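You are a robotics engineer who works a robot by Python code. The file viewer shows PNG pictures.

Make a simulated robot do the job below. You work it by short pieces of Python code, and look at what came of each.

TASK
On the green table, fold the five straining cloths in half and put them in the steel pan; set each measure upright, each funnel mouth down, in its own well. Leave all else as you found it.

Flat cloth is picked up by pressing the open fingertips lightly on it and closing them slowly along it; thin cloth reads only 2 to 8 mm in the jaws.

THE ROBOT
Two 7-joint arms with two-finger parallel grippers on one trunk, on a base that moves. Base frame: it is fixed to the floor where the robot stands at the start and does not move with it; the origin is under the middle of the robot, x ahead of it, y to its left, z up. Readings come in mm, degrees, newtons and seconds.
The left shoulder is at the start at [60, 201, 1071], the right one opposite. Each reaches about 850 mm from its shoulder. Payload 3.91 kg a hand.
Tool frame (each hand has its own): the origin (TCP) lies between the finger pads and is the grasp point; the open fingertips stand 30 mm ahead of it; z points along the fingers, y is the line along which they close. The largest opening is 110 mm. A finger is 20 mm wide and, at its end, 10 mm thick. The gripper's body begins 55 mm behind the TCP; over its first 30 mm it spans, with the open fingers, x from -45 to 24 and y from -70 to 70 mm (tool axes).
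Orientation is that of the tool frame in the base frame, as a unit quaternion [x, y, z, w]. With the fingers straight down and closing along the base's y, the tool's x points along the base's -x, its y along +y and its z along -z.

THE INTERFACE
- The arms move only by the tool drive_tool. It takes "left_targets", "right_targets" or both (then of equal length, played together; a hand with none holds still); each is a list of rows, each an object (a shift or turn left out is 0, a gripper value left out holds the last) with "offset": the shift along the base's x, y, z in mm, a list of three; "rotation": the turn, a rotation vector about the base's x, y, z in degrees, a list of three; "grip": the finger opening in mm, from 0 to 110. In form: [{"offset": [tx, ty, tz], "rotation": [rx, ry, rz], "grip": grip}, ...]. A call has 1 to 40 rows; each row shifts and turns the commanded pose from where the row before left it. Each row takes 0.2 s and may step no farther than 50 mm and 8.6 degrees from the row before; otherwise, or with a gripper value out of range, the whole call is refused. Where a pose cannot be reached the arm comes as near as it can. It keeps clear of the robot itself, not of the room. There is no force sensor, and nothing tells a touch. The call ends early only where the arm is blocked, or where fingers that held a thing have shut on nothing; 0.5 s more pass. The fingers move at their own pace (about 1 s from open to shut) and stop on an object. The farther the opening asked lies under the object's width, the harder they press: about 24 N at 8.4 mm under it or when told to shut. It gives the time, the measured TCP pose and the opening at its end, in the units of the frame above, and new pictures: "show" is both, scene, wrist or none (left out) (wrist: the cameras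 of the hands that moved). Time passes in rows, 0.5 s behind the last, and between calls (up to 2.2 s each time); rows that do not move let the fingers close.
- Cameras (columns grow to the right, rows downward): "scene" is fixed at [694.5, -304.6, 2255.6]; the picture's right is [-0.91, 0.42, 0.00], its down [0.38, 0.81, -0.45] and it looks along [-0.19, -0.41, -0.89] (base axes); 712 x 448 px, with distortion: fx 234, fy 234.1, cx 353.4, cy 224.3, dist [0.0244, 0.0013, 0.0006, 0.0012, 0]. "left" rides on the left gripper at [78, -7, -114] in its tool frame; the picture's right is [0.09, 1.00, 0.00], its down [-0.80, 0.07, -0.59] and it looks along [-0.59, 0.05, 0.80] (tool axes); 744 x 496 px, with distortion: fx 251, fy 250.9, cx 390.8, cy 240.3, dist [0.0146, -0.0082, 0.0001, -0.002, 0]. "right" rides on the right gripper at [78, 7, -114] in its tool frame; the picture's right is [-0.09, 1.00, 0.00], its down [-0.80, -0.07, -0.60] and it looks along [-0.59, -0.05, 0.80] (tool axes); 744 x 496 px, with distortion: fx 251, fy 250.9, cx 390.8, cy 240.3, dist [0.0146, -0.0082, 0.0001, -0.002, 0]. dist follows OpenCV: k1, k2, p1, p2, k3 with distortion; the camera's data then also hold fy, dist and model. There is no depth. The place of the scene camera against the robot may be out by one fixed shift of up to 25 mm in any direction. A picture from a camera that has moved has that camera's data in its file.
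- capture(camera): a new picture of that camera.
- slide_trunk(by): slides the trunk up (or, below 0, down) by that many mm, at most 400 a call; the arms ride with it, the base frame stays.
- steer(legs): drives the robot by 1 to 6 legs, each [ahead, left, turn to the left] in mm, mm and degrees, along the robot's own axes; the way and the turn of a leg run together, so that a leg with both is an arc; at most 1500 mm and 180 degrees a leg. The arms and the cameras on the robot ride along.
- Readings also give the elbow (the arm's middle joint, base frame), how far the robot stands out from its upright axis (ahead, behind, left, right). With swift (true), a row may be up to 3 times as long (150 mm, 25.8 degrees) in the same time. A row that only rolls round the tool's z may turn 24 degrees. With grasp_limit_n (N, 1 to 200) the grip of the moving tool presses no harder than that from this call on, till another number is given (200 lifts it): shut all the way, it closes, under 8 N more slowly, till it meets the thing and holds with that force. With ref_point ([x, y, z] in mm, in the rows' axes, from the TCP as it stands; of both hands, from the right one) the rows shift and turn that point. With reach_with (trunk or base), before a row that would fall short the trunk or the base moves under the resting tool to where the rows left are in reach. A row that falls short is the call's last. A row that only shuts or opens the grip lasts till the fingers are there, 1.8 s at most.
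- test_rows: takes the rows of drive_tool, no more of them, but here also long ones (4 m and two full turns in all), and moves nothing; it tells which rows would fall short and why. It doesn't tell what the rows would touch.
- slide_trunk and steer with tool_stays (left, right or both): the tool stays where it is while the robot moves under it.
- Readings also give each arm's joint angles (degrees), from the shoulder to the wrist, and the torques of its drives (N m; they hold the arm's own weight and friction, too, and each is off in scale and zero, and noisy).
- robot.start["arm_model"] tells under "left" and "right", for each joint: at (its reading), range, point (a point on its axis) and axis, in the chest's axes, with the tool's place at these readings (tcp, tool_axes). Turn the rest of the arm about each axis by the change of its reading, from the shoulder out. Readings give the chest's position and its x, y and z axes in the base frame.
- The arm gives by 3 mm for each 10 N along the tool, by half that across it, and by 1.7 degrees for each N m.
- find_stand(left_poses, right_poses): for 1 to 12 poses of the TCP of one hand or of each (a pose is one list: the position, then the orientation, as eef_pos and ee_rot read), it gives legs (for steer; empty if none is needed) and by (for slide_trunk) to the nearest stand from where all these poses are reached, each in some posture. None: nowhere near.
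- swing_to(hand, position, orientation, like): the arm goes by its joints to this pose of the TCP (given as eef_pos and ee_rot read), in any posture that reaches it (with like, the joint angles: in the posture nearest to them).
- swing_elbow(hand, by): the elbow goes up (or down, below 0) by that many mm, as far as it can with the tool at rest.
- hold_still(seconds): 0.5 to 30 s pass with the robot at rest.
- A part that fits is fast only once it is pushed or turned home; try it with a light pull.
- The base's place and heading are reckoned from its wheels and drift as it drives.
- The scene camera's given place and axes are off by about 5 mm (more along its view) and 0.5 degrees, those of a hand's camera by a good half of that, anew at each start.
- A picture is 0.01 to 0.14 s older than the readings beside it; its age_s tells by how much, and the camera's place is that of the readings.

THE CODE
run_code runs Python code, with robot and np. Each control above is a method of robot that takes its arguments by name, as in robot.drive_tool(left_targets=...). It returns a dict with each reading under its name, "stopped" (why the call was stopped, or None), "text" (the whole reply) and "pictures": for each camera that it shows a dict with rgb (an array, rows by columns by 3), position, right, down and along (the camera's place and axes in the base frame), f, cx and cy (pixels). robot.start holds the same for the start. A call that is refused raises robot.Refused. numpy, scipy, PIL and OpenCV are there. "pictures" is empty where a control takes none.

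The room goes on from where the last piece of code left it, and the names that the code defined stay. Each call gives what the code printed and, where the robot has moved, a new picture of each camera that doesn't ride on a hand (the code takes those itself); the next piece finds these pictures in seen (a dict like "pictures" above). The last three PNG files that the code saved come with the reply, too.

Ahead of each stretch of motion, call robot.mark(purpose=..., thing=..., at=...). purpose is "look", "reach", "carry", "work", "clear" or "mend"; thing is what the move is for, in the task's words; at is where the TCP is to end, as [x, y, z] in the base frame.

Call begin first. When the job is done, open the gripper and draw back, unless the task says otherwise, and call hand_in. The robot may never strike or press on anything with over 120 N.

Request:
begin()

```text
The code runs in /workdir/runs/start0.
time_s: 0.0
left_eef_pos: [437.8, -84.4, 1017.1]
left_ee_rot: [0.0, 1.0, 0.0, 0.0]
left_grip_width: 109.8
left_joint angles: [-38.6, 46.4, 2.7, 80.7, -18.4, 67.5, 50.0]
left_joint torques: [-4.4, -14.93, 1.75, -5.77, 0.07, -0.03, 0.07]
left_elbow: [251.0, 138.0, 1342.0]
right_eef_pos: [69.1, -587.5, 1019.0]
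right_ee_rot: [0.0, 1.0, 0.0, -0.001]
right_grip_width: 109.8
right_joint angles: [-9.4, -14.1, -85.0, 100.9, -20.8, 61.4, -71.0]
right_joint torques: [0.87, 3.96, 1.44, -5.35, 0.03, 0.04, 0.05]
right_elbow: [-21.0, -326.0, 1374.0]
trunk travel left (down, up): [-515.0, 75.0]
robot x, y, heading: [1.5, -0.1, 0.1]
stands out: [490.0, 290.0, 300.0, 660.0]
chest position: [1.0, -1.5, 1070.4]
chest axes: [[1.0, 0.0, -0.0009], [0.0, 1.0, 0.0014], [0.0009, -0.0014, 1.0]]
at 0 s; pictures: scene
```

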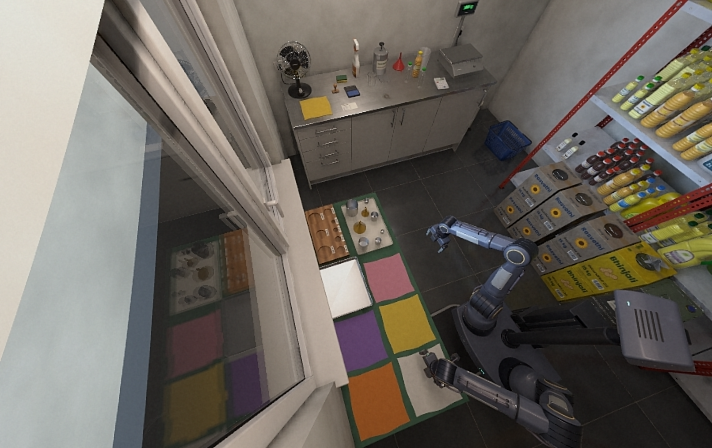

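```python
import pprint, cv2
from PIL import Image
s=robot.start
print(s.keys())
for k,v in s.items():
    if k!='pictures': 
        print(k, v)
print({k:(v if k!='rgb' else v.shape) for k,v in s['pictures']['scene'].items()})
im=Image.fromarray(s['pictures']['scene']['rgb'])
im.crop((290,180,490,448)).resize((1000,1340),Image.LANCZOS).save('sc.png')
L=robot.capture(camera='left'); R=robot.capture(camera='right')
print(L.keys()); print(L['text'])
Image.fromarray(L['pictures']['left']['rgb']).resize((1488,992),Image.LANCZOS).save('l.png')
Image.fromarray(R['pictures']['right']['rgb']).resize((1488,992),Image.LANCZOS).save('r.png')
print({k:(v if k!='rgb' else v.shape) for k,v in L['pictures']['left'].items()})
```

```text
dict_keys(['stopped', 'text', 'time_s', 'left_eef_pos', 'left_ee_rot', 'left_grip_width', 'left_joint angles', 'left_joint torques', 'left_elbow', 'right_eef_pos', 'right_ee_rot', 'right_grip_width', 'right_joint angles', 'right_joint torques', 'right_elbow', 'trunk travel left (down, up)', 'robot x, y, heading', 'stands out', 'chest position', 'chest axes', 'pictures', 'arm_model'])
stopped None
text time_s: 0.0
left_eef_pos: [437.8, -84.4, 1017.1]
left_ee_rot: [0.0, 1.0, 0.0, 0.0]
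left_grip_width: 109.8
left_joint angles: [-38.6, 46.4, 2.7, 80.7, -18.4, 67.5, 50.0]
left_joint torques: [-4.4, -14.93, 1.75, -5.77, 0.07, -0.03, 0.07]
left_elbow: [251.0, 138.0, 1342.0]
right_eef_pos: [69.1, -587.5, 1019.0]
right_ee_rot: [0.0, 1.0, 0.0, -0.001]
right_grip_width: 109.8
right_joint angles: [-9.4, -14.1, -85.0, 100.9, -20.8, 61.4, -71.0]
right_joint torques: [0.87, 3.96, 1.44, -5.35, 0.03, 0.04, 0.05]
right_elbow: [-21.0, -326.0, 1374.0]
trunk travel left (down, up): [-515.0, 75.0]
robot x, y, heading: [1.5, -0.1, 0.1]
stands out: [490.0, 290.0, 300.0, 660.0]
chest position: [1.0, -1.5, 1070.4]
chest axes: [[1.0, 0.0, -0.0009], [0.0, 1.0, 0.0014], [0.0009, -0.0014, 1.0]]
time_s 0.0
left_eef_pos [437.8, -84.4, 1017.1]
left_ee_rot [0.0, 1.0, 0.0, 0.0]
left_grip_width 109.8
left_joint angles [-38.6, 46.4, 2.7, 80.7, -18.4, 67.5, 50.0]
left_joint torques [-4.4, -14.93, 1.75, -5.77, 0.07, -0.03, 0.07]
left_elbow [251.0, 138.0, 1342.0]
right_eef_pos [69.1, -587.5, 1019.0]
right_ee_rot [0.0, 1.0, 0.0, -0.001]
right_grip_width 109.8
right_joint angles [-9.4, -14.1, -85.0, 100.9, -20.8, 61.4, -71.0]
right_joint torques [0.87, 3.96, 1.44, -5.35, 0.03, 0.04, 0.05]
right_elbow [-21.0, -326.0, 1374.0]
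trunk travel left (down, up) [-515.0, 75.0]
robot x, y, heading [1.5, -0.1, 0.1]
stands out [490.0, 290.0, 300.0, 660.0]
chest position [1.0, -1.5, 1070.4]
chest axes [[1.0, 0.0, -0.0009], [0.0, 1.0, 0.0014], [0.0009, -0.0014, 1.0]]
arm_model {'left': {'at': [-38.59, 46.37, 2.68, 80.66, -18.44, 67.47, 49.99], 'range': [[-129.0, 129.0], [-84.0, 118.0], [-147.0, 147.0], [2.0, 152.0], [-164.0, 164.0], [-115.0, 115.0], [-172.0, 172.0]], 'point': [[59.2, 147.5, -151.1], [59.0, 202.9, 0.0], [116.3, 184.0, 81.5], [250.0, 139.9, 271.7], [309.4, 69.3, 233.7], [435.6, -81.0, 153.0], [435.7, -81.1, 83.0]], 'axis': [[-0.0009, 0.3443, 0.9389], [0.6241, 0.7338, -0.2685], [-0.565, 0.1864, -0.8038], [0.6486, 0.7025, -0.293], [-0.595, 0.708, 0.3805], [0.7655, 0.6435, -0.0005], [-0.0015, 0.0027, 1.0]], 'slides': [False, False, False, False, False, False, False], 'tcp': [435.9, -81.5, -52.0], 'tool_axes': [[-1.0, -0.0008, -0.0015], [-0.0008, 1.0, -0.0027], [0.0015, -0.0027, -1.0]]}, 'right': {'at': [-9.38, -14.13, -84.99, 100.94, -20.83, 61.4, -70.96], 'range': [[-129.0, 129.0], [-84.0, 118.0], [-147.0, 147.0], [2.0, 152.0], [-164.0, 164.0], [-115.0, 115.0], [-172.0, 172.0]], 'point': [[59.2, -144.9, -150.7], [59.0, -199.9, 0.6], [34.5, -237.2, 91.6], [-22.7, -324.4, 304.0], [6.0, -407.5, 256.5], [67.0, -583.9, 155.6], [67.1, -584.1, 85.6]], 'axis': [[0.0009, 0.3415, -0.9399], [-0.1632, 0.9273, 0.3368], [-0.2417, -0.3686, 0.8976], [0.9387, 0.1458, 0.3126], [0.2875, -0.8315, -0.4754], [0.9451, 0.3269, -0.0003], [0.0009, -0.0036, -1.0]], 'slides': [False, False, False, False, False, False, False], 'tcp': [67.2, -584.6, -49.4], 'tool_axes': [[-1.0, -0.0006, -0.0009], [-0.0006, 1.0, -0.0036], [0.0009, -0.0036, -1.0]]}}
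{'position': array([ 694.5, -304.6, 2255.6]), 'right': array([-0.9063,  0.4226,  0.    ]), 'down': array([ 0.3768,  0.8082, -0.4525]), 'along': array([-0.1912, -0.4101, -0.8918]), 'f': 234.0, 'cx': 353.4, 'cy': 224.3, 'fy': 234.1, 'dist': array([0.0244, 0.0013, 0.0006, 0.0012, 0.    ]), 'model': 'radial', 'age_s': 0.093, 'rgb': (448, 712, 3)}
dict_keys(['stopped', 'text', 'taken', 'pictures'])
taken
{'position': array([ 359.8,  -91.9, 1131.4]), 'right': array([-8.860e-02,  9.961e-01, -9.000e-04]), 'down': array([0.8004, 0.0718, 0.5951]), 'along': array([ 0.5928,  0.052 , -0.8037]), 'f': 251.0, 'cx': 390.8, 'cy': 240.3, 'fy': 250.9, 'dist': array([ 0.0146, -0.0082,  0.0001, -0.002 ,  0.    ]), 'model': 'radial', 'age_s': 0.045, 'rgb': (496, 744, 3)}
at 0 s; pictures: sc.png, l.png, r.png
```

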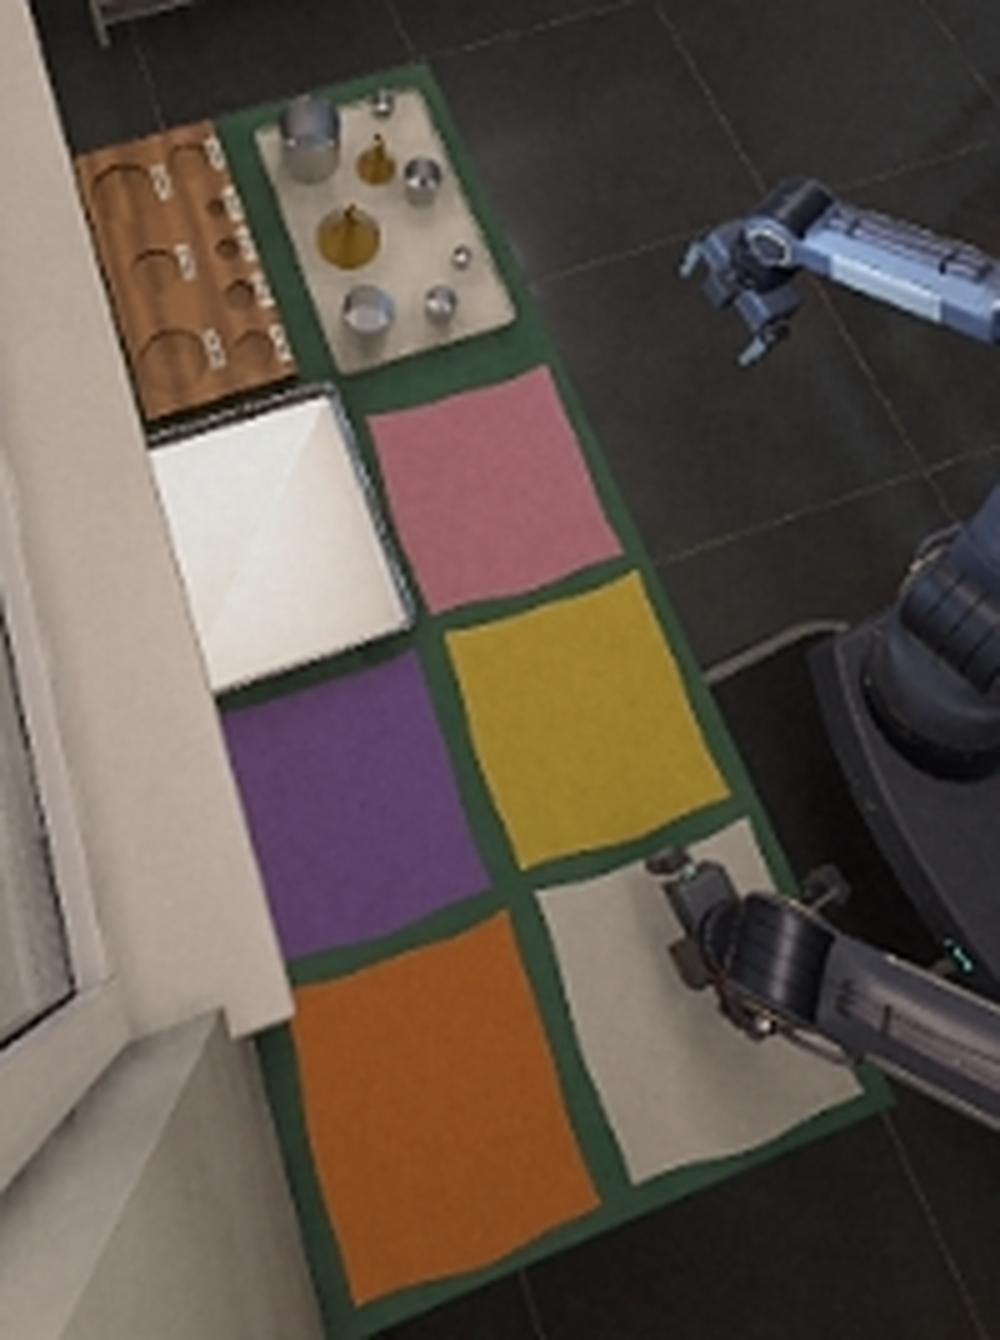

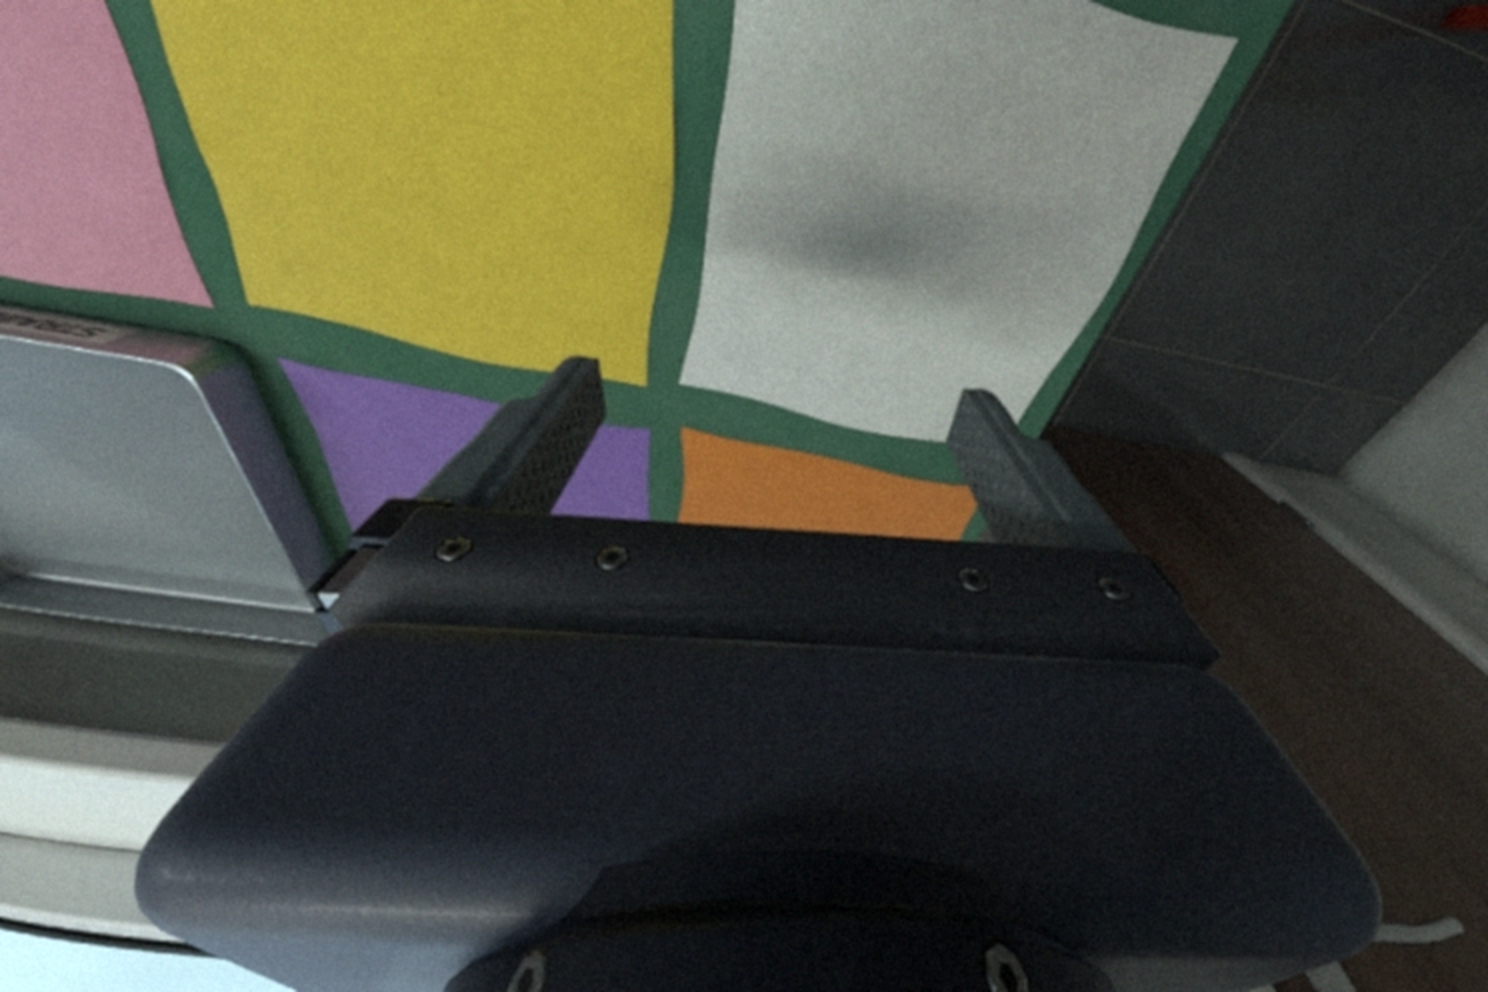

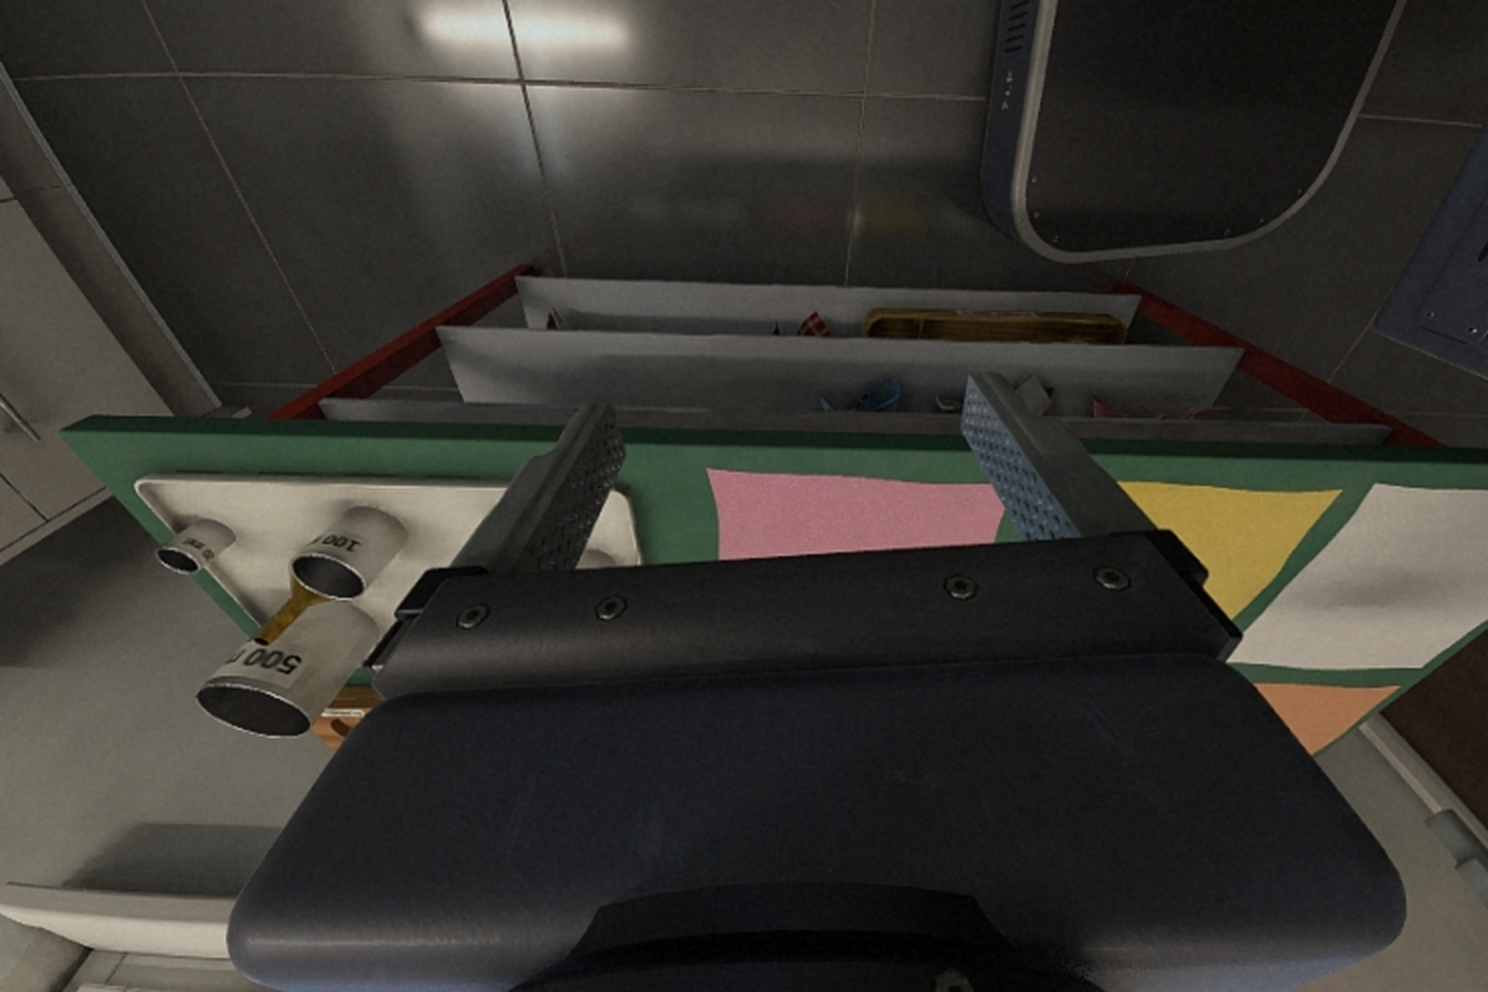

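```python
from scipy.spatial.transform import Rotation as Rot
def ray(p,u,v):
    K=np.array([[p['f'],0,p['cx']],[0,p['fy'],p['cy']],[0,0,1]])
    x,y=cv2.undistortPoints(np.array([[[u,v]]],float),K,np.array(p['dist']))[0,0]
    d=x*np.array(p['right'])+y*np.array(p['down'])+np.array(p['along'])
    return np.array(p['position'],float),d/np.linalg.norm(d)
def onz(p,u,v,z):
    o,d=ray(p,u,v); return o+d*(z-o[2])/d[2]
def proj(p,X):
    X=np.asarray(X,float); D=X-np.array(p['position'])
    zz=D@np.array(p['along']); x=D@np.array(p['right'])/zz; y=D@np.array(p['down'])/zz
    k1,k2,p1,p2,k3=p['dist']; r2=x*x+y*y; f=1+k1*r2+k2*r2*r2+k3*r2**3
    xd=x*f+2*p1*x*y+p2*(r2+2*x*x); yd=y*f+p1*(r2+2*y*y)+2*p2*x*y
    u=p['f']*xd+p['cx']; v=p['fy']*yd+p['cy']
    bad=(zz<=0)|(r2>4.2)
    return np.stack([np.where(bad,-1e4,u),np.where(bad,-1e4,v)],-1)
def tri(obs):
    A=np.zeros((3,3));b=np.zeros(3);rs=[]
    for p,u,v in obs:
        o,d=ray(p,u,v);M=np.eye(3)-np.outer(d,d);A+=M;b+=M@o;rs.append((o,M))
    X=np.linalg.solve(A,b)
    return X,[round(float(np.linalg.norm(M@(X-o))),1) for o,M in rs]
def ortho(p,z,xr,yr,sc=1.0,grid=50,name=None,interp=cv2.INTER_CUBIC):
    # top view: up = +x, left = +y
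    xs=np.arange(xr[1],xr[0],-1/sc); ys=np.arange(yr[1],yr[0],-1/sc)
    Y,X=np.meshgrid(ys,xs); P=np.stack([X,Y,np.full_like(X,z)],-1)
    uv=proj(p,P).astype(np.float32)
    im=cv2.remap(p['rgb'],uv[...,0],uv[...,1],interp)
    if grid:
        ov=im.copy()
        for x in np.arange(np.ceil(xr[0]/grid)*grid,xr[1],grid):
            r=int(round((xr[1]-x)*sc)); cv2.line(ov,(0,r),(im.shape[1],r),(0,255,255),1)
        for y in np.arange(np.ceil(yr[0]/grid)*grid,yr[1],grid):
            c=int(round((yr[1]-y)*sc)); cv2.line(ov,(c,0),(c,im.shape[0]),(0,255,255),1)
        im=cv2.addWeighted(im,0.78,ov,0.22,0)
        for x in np.arange(np.ceil(xr[0]/grid)*grid,xr[1],grid):
            r=int(round((xr[1]-x)*sc)); cv2.putText(im,str(int(x)),(2,r-2),0,0.4,(255,255,0),1)
        for y in np.arange(np.ceil(yr[0]/grid)*grid,yr[1],grid):
            c=int(round((yr[1]-y)*sc)); cv2.putText(im,str(int(y)),(c+2,12),0,0.4,(255,255,0),1)
    if name: Image.fromarray(im).save(name)
    return im
S0=s['pictures']['scene']; L0=L['pictures']['left']; R0=R['pictures']['right']
def sc_(x,y): return (S0,290+(x+.5)/5-.5,180+(y+.5)/5-.5)
def h_(p,x,y): return (p,(x+.5)/2-.5,(y+.5)/2-.5)
print('yellow far-left',tri([sc_(524,870),h_(L0,648,386)]))
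print('white far-right',tri([sc_(537,890),h_(L0,680,385)]))
print('white near-left',tri([sc_(864,1092),h_(L0,1240,38)]))
print('yellow far-right',tri([sc_(445,632),h_(L0,247,303)]))
print('pink far-left',tri([sc_(430,614),h_(L0,214,307)]))
print('pink near-right',tri([sc_(547,365),h_(R0,707,468)]))
print('yellow near-left',tri([sc_(731,797),h_(R0,1343,490)]))
print('white near-right',tri([sc_(748,817),h_(R0,1375,484)]))
print('white far-right',tri([h_(L0,680,385),h_(R0,1195,660)]))
print('table corner',tri([sc_(427,64),h_(R0,60,432)]))
```

```text
yellow far-left (array([ 516.51806706, -170.41580856,  820.9413409 ]), [1.9, 1.9])
white far-right (array([ 513.24113429, -148.82757391,  822.25169294]), [1.9, 1.9])
white near-left (array([306.46557963, 133.28066112, 802.98904044]), [5.1, 5.1])
yellow far-right (array([ 482.89526281, -417.24316649,  812.96372978]), [5.4, 5.4])
pink far-left (array([ 488.8604053 , -442.93869139,  809.38413437]), [5.2, 5.2])
pink near-right (array([ 205.26635082, -656.10596334,  817.89936207]), [1.4, 1.4])
yellow near-left (array([ 276.62140224, -140.80833119,  807.16641238]), [5.9, 5.9])
white near-right (array([ 271.81005106, -117.4114639 ,  807.50105886]), [6.7, 6.7])
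white far-right (array([ 532.6499158 , -154.64071716,  790.76063936]), [3.1, 3.1])
table corner (array([  132.86857175, -1136.09614732,   813.29523995]), [5.5, 5.5])
at 0 s; pictures: none, as the robot has not moved
```

```python
a=ortho(S0,812,(50,950),(-1200,250),1.0,100,'a.png')
b=ortho(L0,812,(50,950),(-1200,250),1.0,100,'b.png')
c=ortho(R0,812,(50,950),(-1200,250),1.0,100,'c.png')
```

```text
at 0 s; pictures: a.png, b.png, c.png
```

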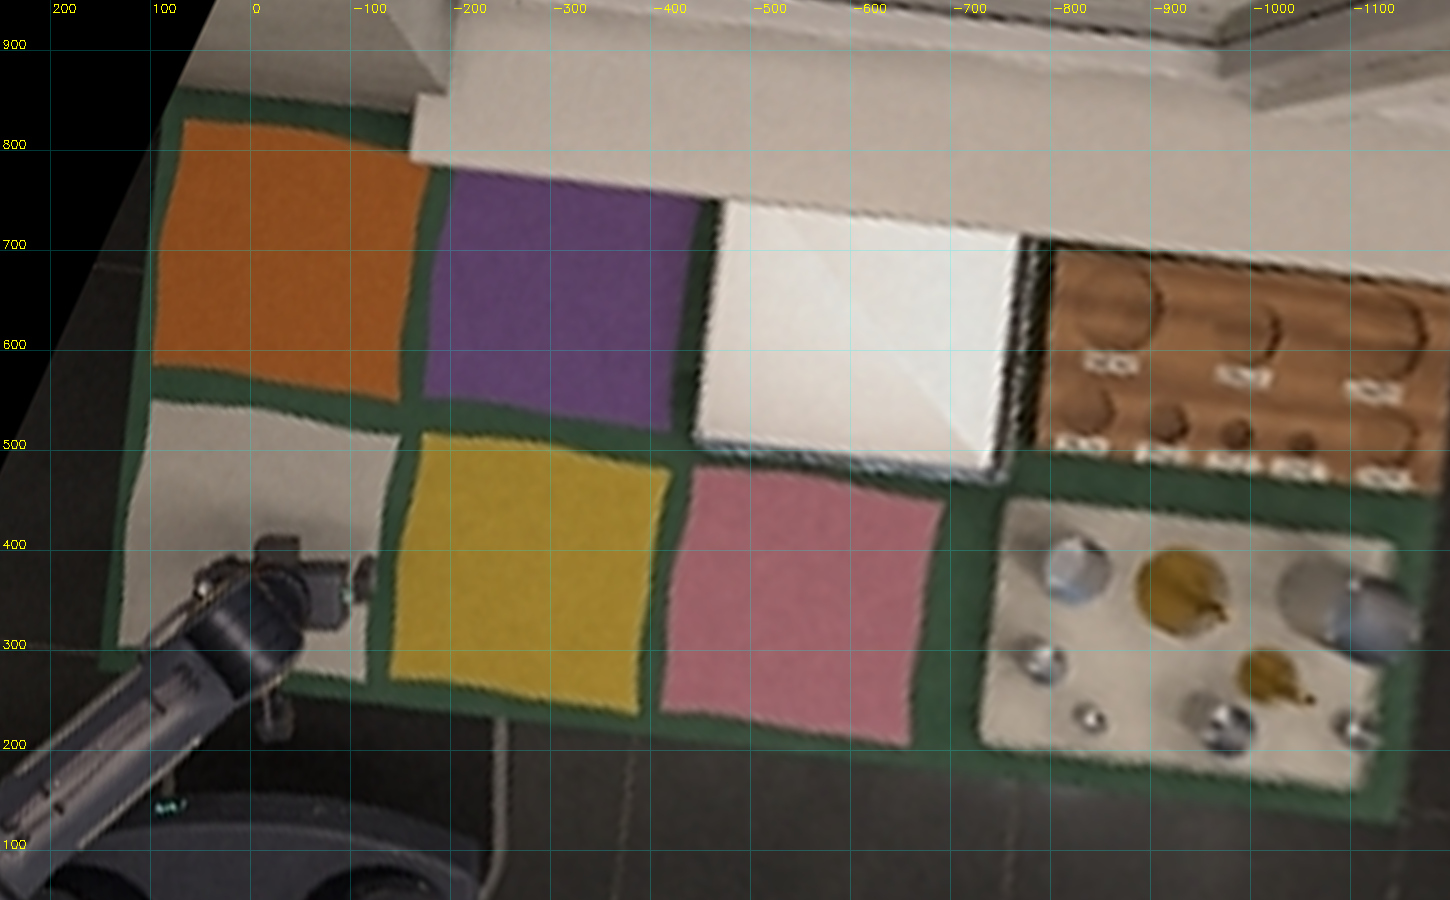

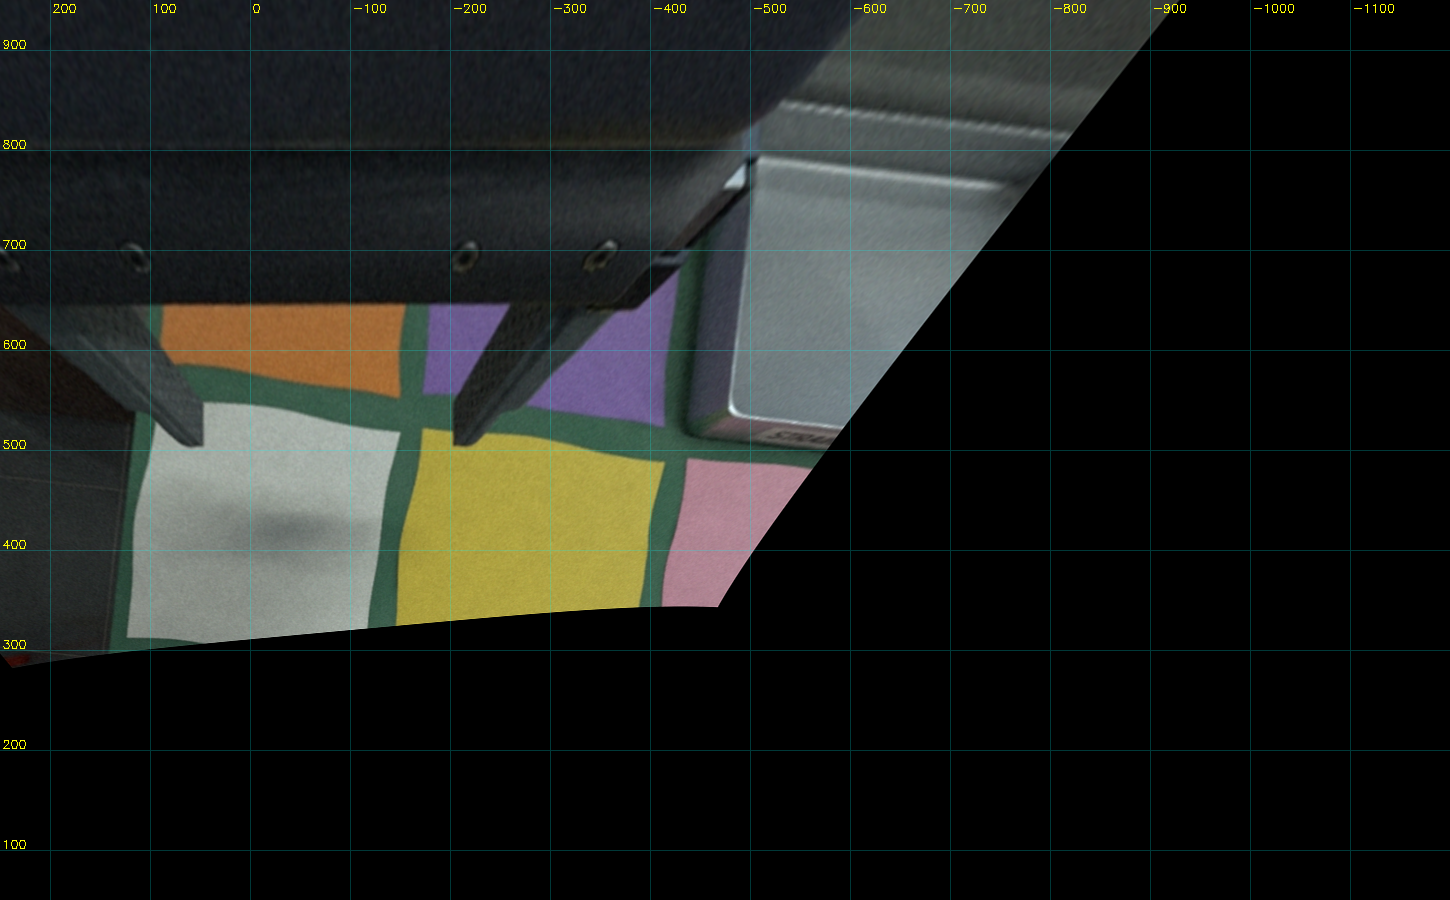

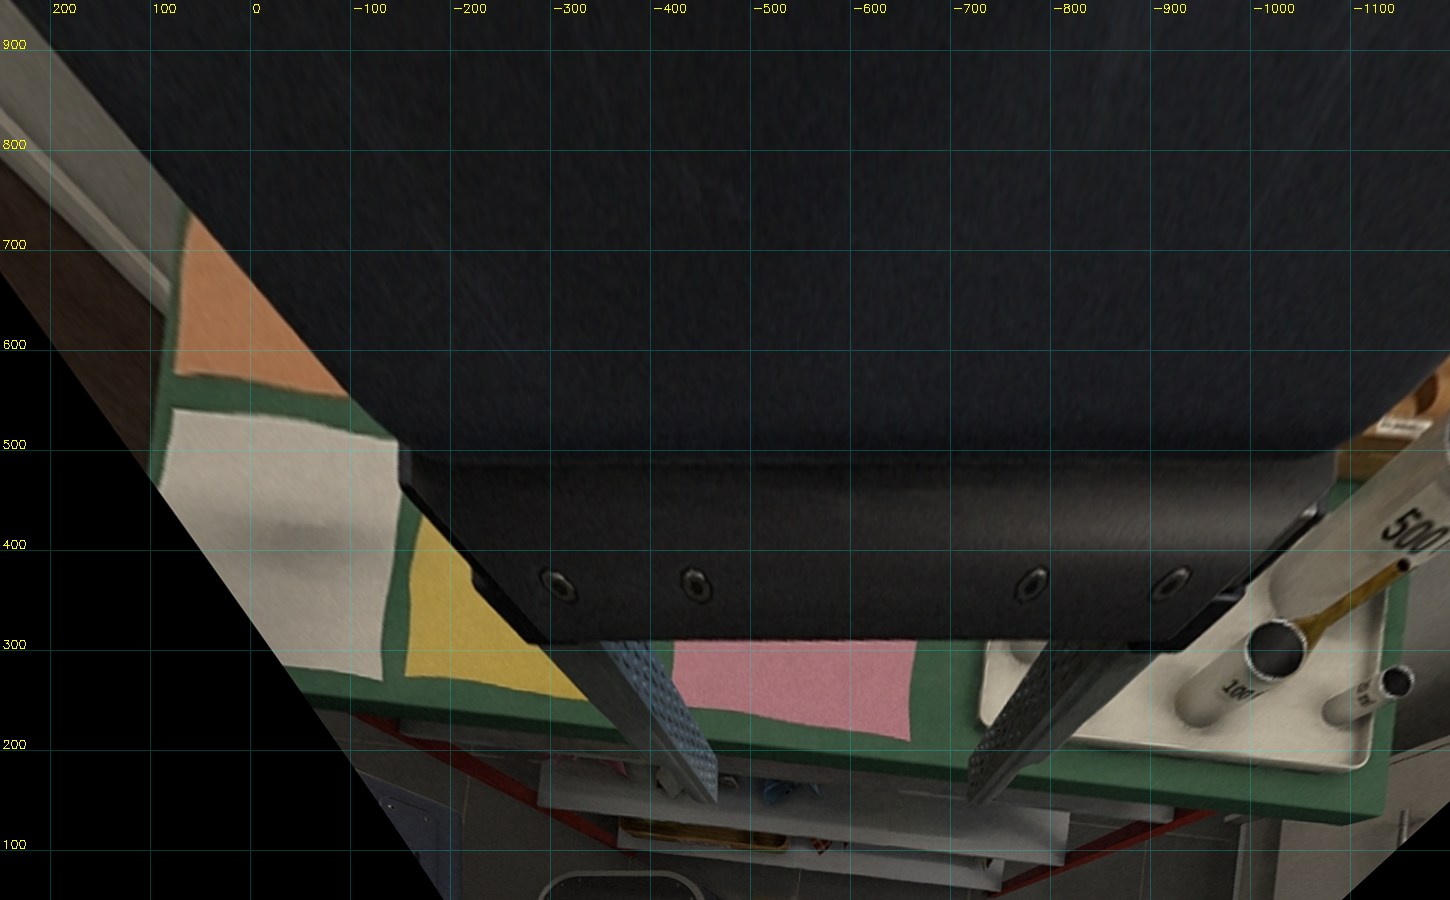

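```python
def crop(p,box,k,name,gain=1.0,grid=0):
    im=Image.fromarray(np.clip(p['rgb'].astype(float)*gain,0,255).astype(np.uint8)).crop(box)
    im=np.array(im.resize((im.width*k,im.height*k),Image.LANCZOS))
    if grid:
        for x in range(-(-box[0]//grid)*grid,box[2],grid):
            c=int((x-box[0]+.5)*k); cv2.line(im,(c,0),(c,8),(0,255,255),1); cv2.putText(im,str(x),(c+2,20),0,0.4,(0,255,255),1)
        for y in range(-(-box[1]//grid)*grid,box[3],grid):
            c=int((y-box[1]+.5)*k); cv2.line(im,(0,c),(8,c),(0,255,255),1); cv2.putText(im,str(y),(10,c+4),0,0.4,(0,255,255),1)
    Image.fromarray(im).save(name); return im
crop(S0,(230,60,712,448),3,'a.png',1.4,20)
crop(L0,(0,130,220,496),4,'b.png',1.2,20)
crop(R0,(0,190,260,496),5,'c.png',1.4,20)
```

```text
at 0 s; pictures: a.png, b.png, c.png
```

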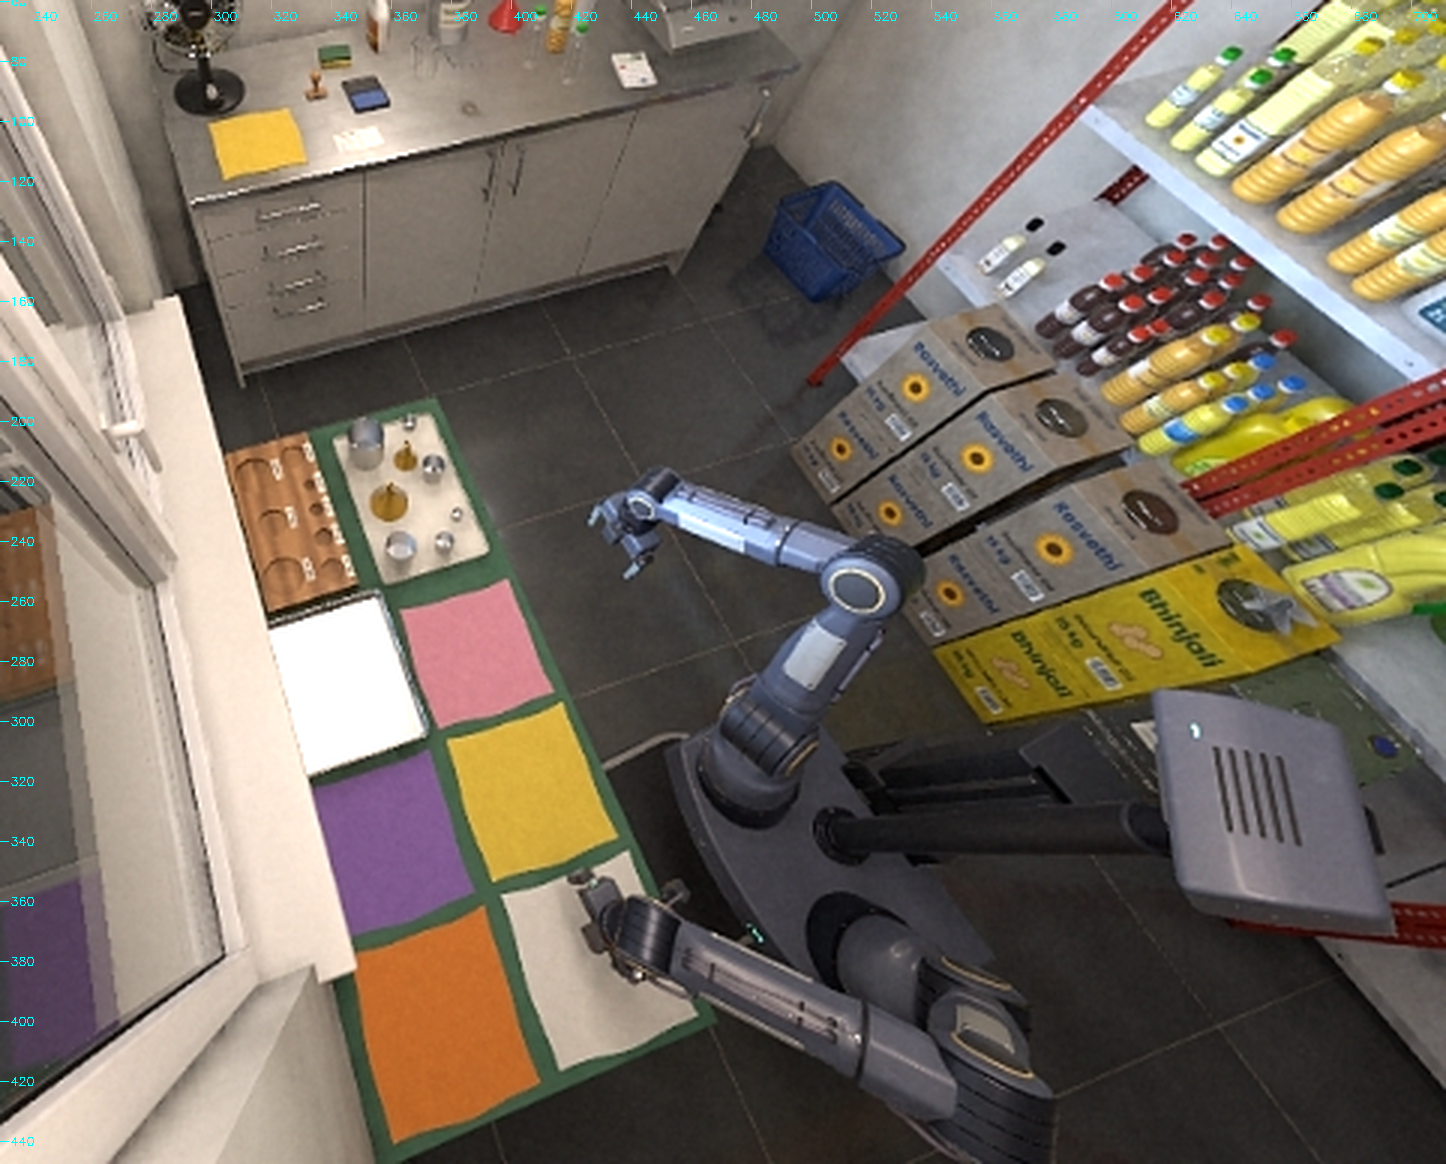

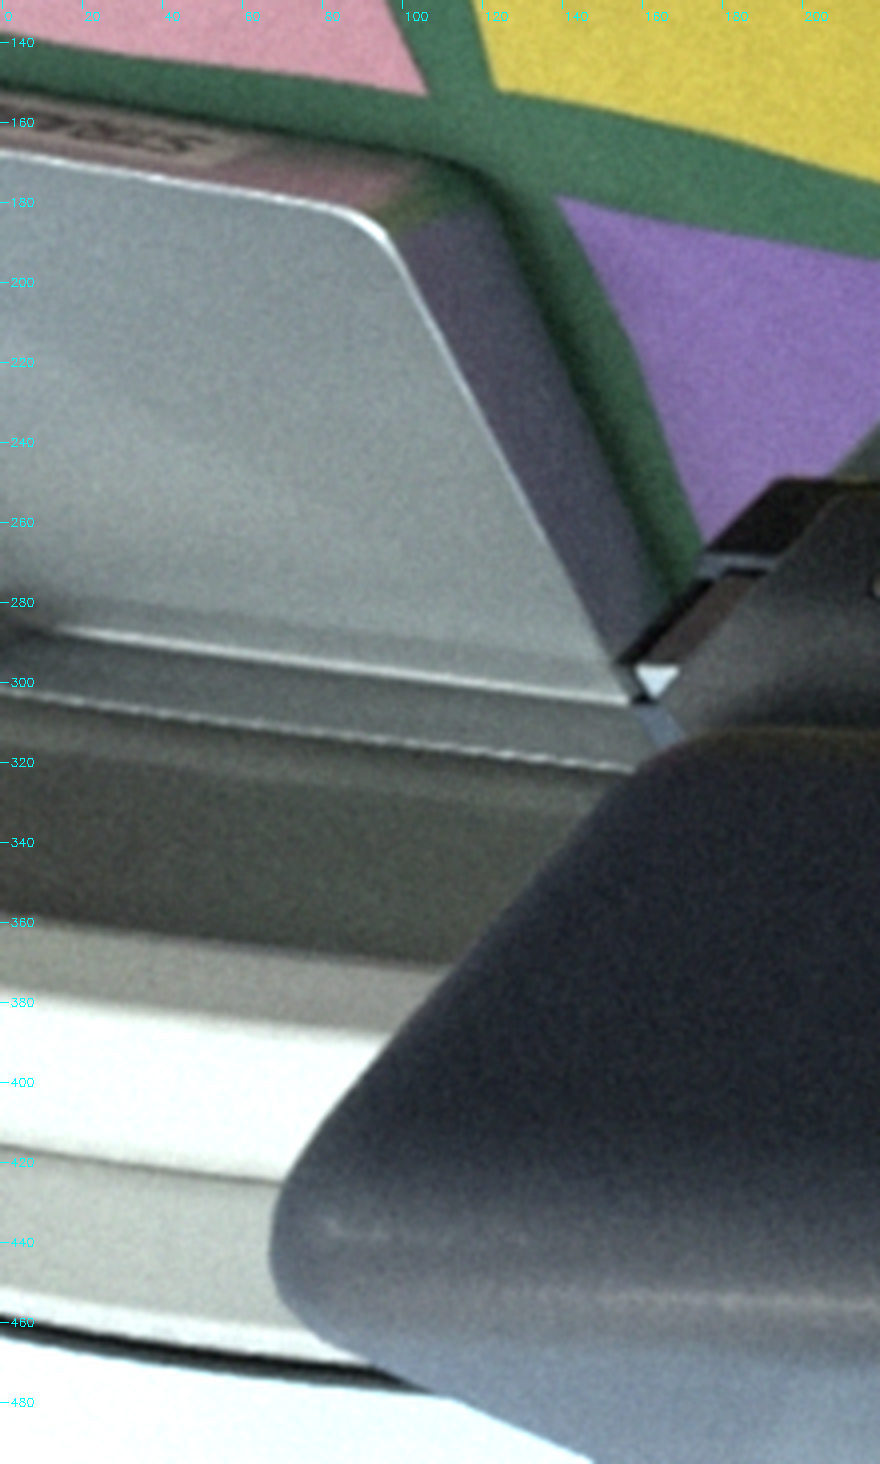

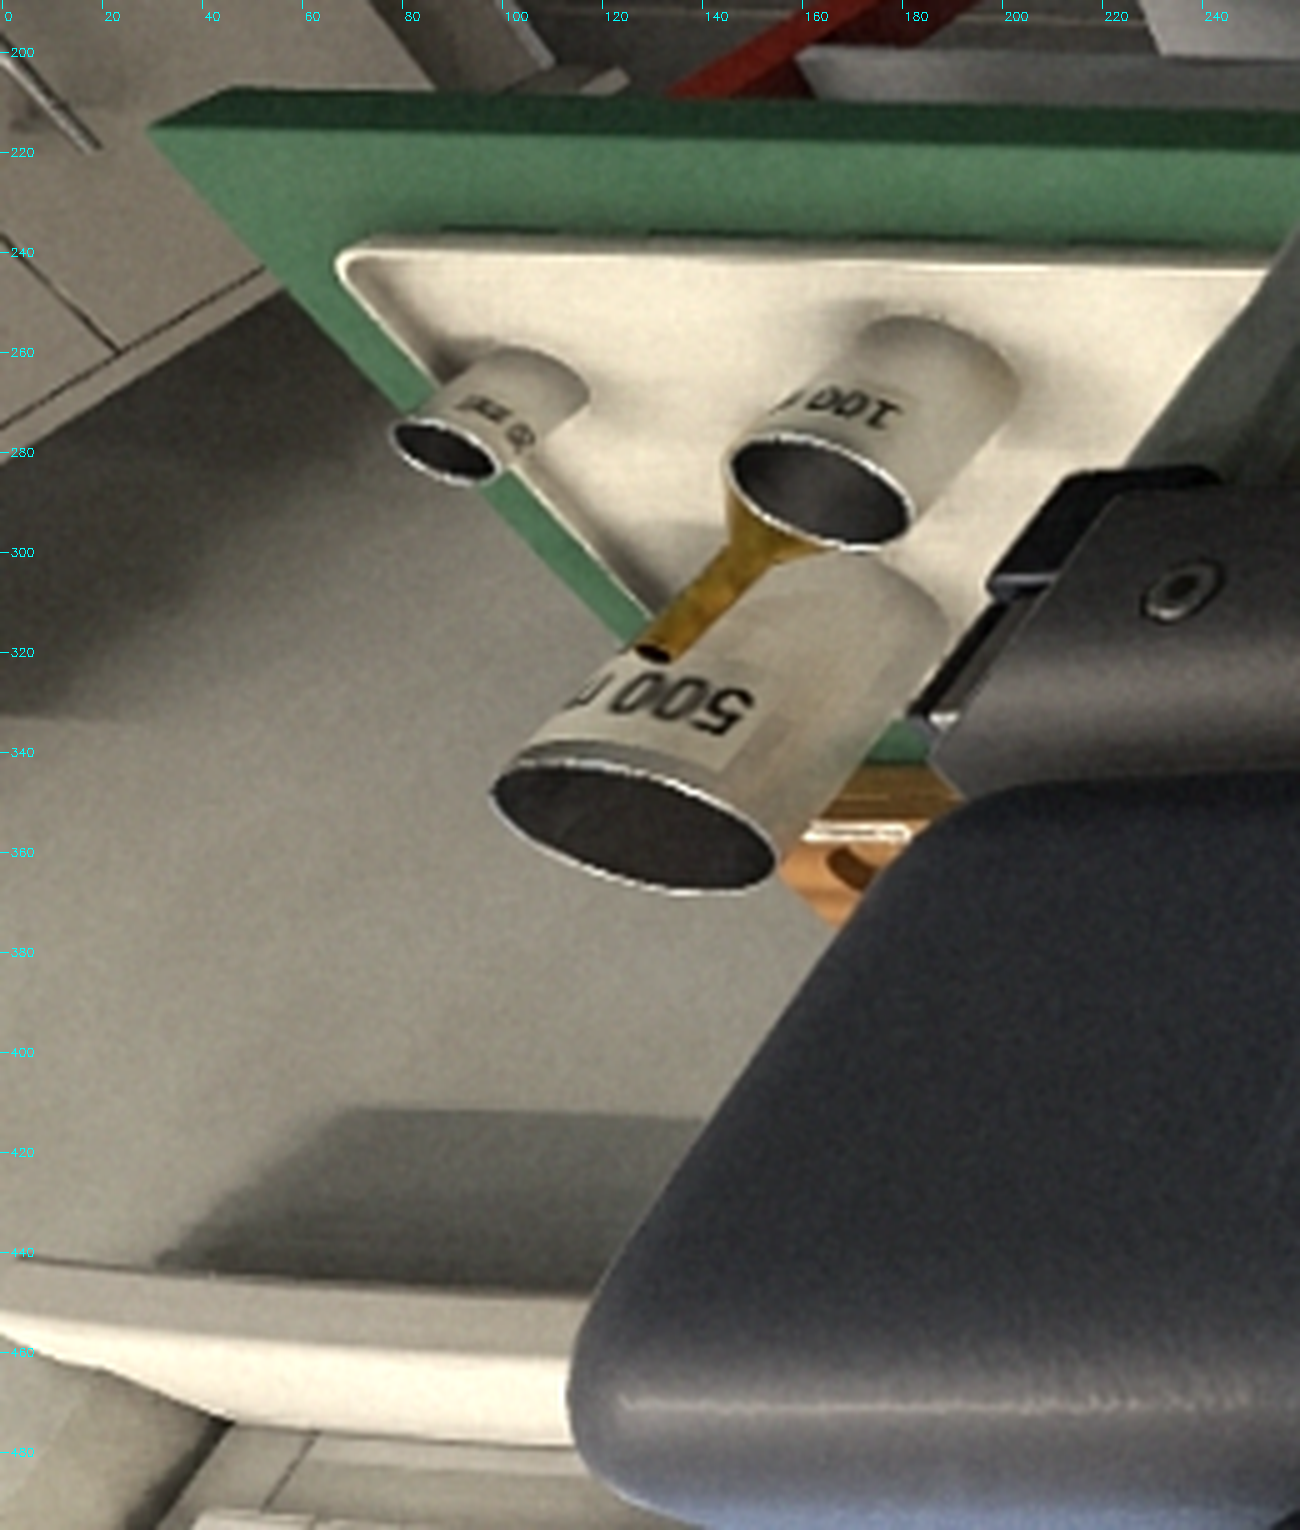

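```python
TH=np.radians(-6.9)
U=np.array([np.cos(TH),np.sin(TH),0]); V=np.array([-np.sin(TH),np.cos(TH),0]); Z=np.array([0,0,1.])
def T(X): X=np.asarray(X,float); return np.round(np.stack([X@U,X@V,X[...,2]],-1),1)
def B(u,v,z): return u*U+v*V+z*Z
def cp(p,box,k,x,y): return (p,box[0]+(x+.5)/k-.5,box[1]+(y+.5)/k-.5)
def line_uz(obs):
    # line along V: intersect in the u-z plane
    A=[];b=[]
    for p,x,y in obs:
        o,d=ray(p,x,y); o2=np.array([o@U,o[2]]); d2=np.array([d@U,d[2]]); n=np.array([-d2[1],d2[0]])/np.linalg.norm(d2)
        A.append(n);b.append(n@o2)
    A=np.array(A);b=np.array(b);X=np.linalg.lstsq(A,b,rcond=None)[0]; return X.round(1),(A@X-b).round(1)
bs=(230,60);bl=(0,130);br=(0,190)
print('sill top edge',line_uz([cp(S0,bs,3,357,968),cp(S0,bs,3,178,297),cp(L0,bl,4,0,1003),cp(L0,bl,4,380,1035)]))
print('sill top edge',line_uz([cp(S0,bs,3,357,968),cp(S0,bs,3,178,297),cp(R0,br,5,560,1358),cp(R0,br,5,100,1325)]))
print('table edge',line_uz([cp(S0,bs,3,437,398),cp(S0,bs,3,716,1021),cp(R0,br,5,150,127),cp(R0,br,5,1290,152)]))
print('pan near rim',line_uz([cp(S0,bs,3,425,728),cp(S0,bs,3,380,598),cp(L0,bl,4,0,153),cp(L0,bl,4,320,207)]))
print('pan corner',[T(tri([cp(S0,bs,3,427,736),cp(L0,bl,4,365,222)])[0])])
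for z in (850,860,870):
    print(z,'far rim',T(onz(*cp(L0,bl,4,300,730),z)),'near rim',T(onz(*cp(L0,bl,4,200,187),z)),'left rim',T(onz(*cp(L0,bl,4,500,465),z)))
print('pan bottom near', T(onz(*cp(L0,bl,4,200,112),810)),'left', T(onz(*cp(L0,bl,4,590,400),810)),'far inside',T(onz(*cp(L0,bl,4,300,662),812)))
print('boxes floor',[T(onz(*cp(S0,bs,3,x,y),0)) for x,y in [(790,447),(832,502),(935,645),(983,722),(815,383)]])
print('cabinet floor',[T(onz(*cp(S0,bs,3,x,y),0)) for x,y in [(243,386),(676,275)]])
print('base front',[T(onz(*h_(R0,x,y),z)) for z in (150,250) for x,y in [(1090,262),(1230,248),(1015,200)]])
print('shelf front lower',[T(onz(*h_(R0,x,y),z)) for z in (0,) for x,y in [(525,268),(1120,285)]])
def orthoT(p,z,ur,vr,sc=1.0,grid=50,name=None,gain=1.0,interp=cv2.INTER_CUBIC):
    q=dict(p); M=np.array([U,V,Z])
    for k in ('position','right','down','along'): q[k]=M@np.array(p[k],float)
    if gain!=1: q['rgb']=np.clip(p['rgb'].astype(float)*gain,0,255).astype(np.uint8)
    return ortho(q,z,ur,vr,sc,grid,name,interp)
orthoT(S0,810,(200,900),(-1200,250),1.0,50,'a.png');
```

```text
sill top edge (array([795.8, 982.9]), array([ 1.8, -1.8, -2.1,  2.1]))
sill top edge (array([796. , 979.5]), array([ 1.8, -1.8,  0.3, -0.3]))
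table edge (array([263.8, 818.7]), array([ 0.5, -0.5, -1. ,  1. ]))
pan near rim (array([562.9, 851.2]), array([-0. ,  0. , -0.1,  0.1]))
pan corner [array([ 565.3, -371.8,  850.1])]
850 far rim [ 841.1 -514.5  850. ] near rim [ 563.9 -414.1  850. ] left rim [ 659.3 -368.   850. ]
860 far rim [ 824.3 -497.9  860. ] near rim [ 556.9 -401.1  860. ] left rim [ 649.  -356.7  860. ]
870 far rim [ 807.5 -481.3  870. ] near rim [ 550.  -388.1  870. ] left rim [ 638.6 -345.3  870. ]
pan bottom near [ 562.9 -451.9  810. ] left [ 658.7 -367.3  810. ] far inside [ 847.9 -551.1  812. ]
boxes floor [array([-1158.2, -1011.9,     0. ]), array([-1169. ,  -770.5,     0. ]), array([-1171.9,  -234.6,     0. ]), array([-1150.6,     4.9,     0. ]), array([-1409.5, -1231.7,     0. ])]
cabinet floor [array([  699.8, -1911.3,     0. ]), array([-1180.8, -1895.2,     0. ])]
base front [array([268.3,  -6.2, 150. ]), array([236.2, 237.7, 150. ]), array([ 173.8, -174.6,  150. ]), array([247.2, -64.3, 250. ]), array([218.4, 154.8, 250. ]), array([ 162.3, -215.6,  250. ])]
shelf front lower [array([  353.1, -1115.9,     0. ]), array([344.2, 164.7,   0. ])]
at 0 s; pictures: a.png
```

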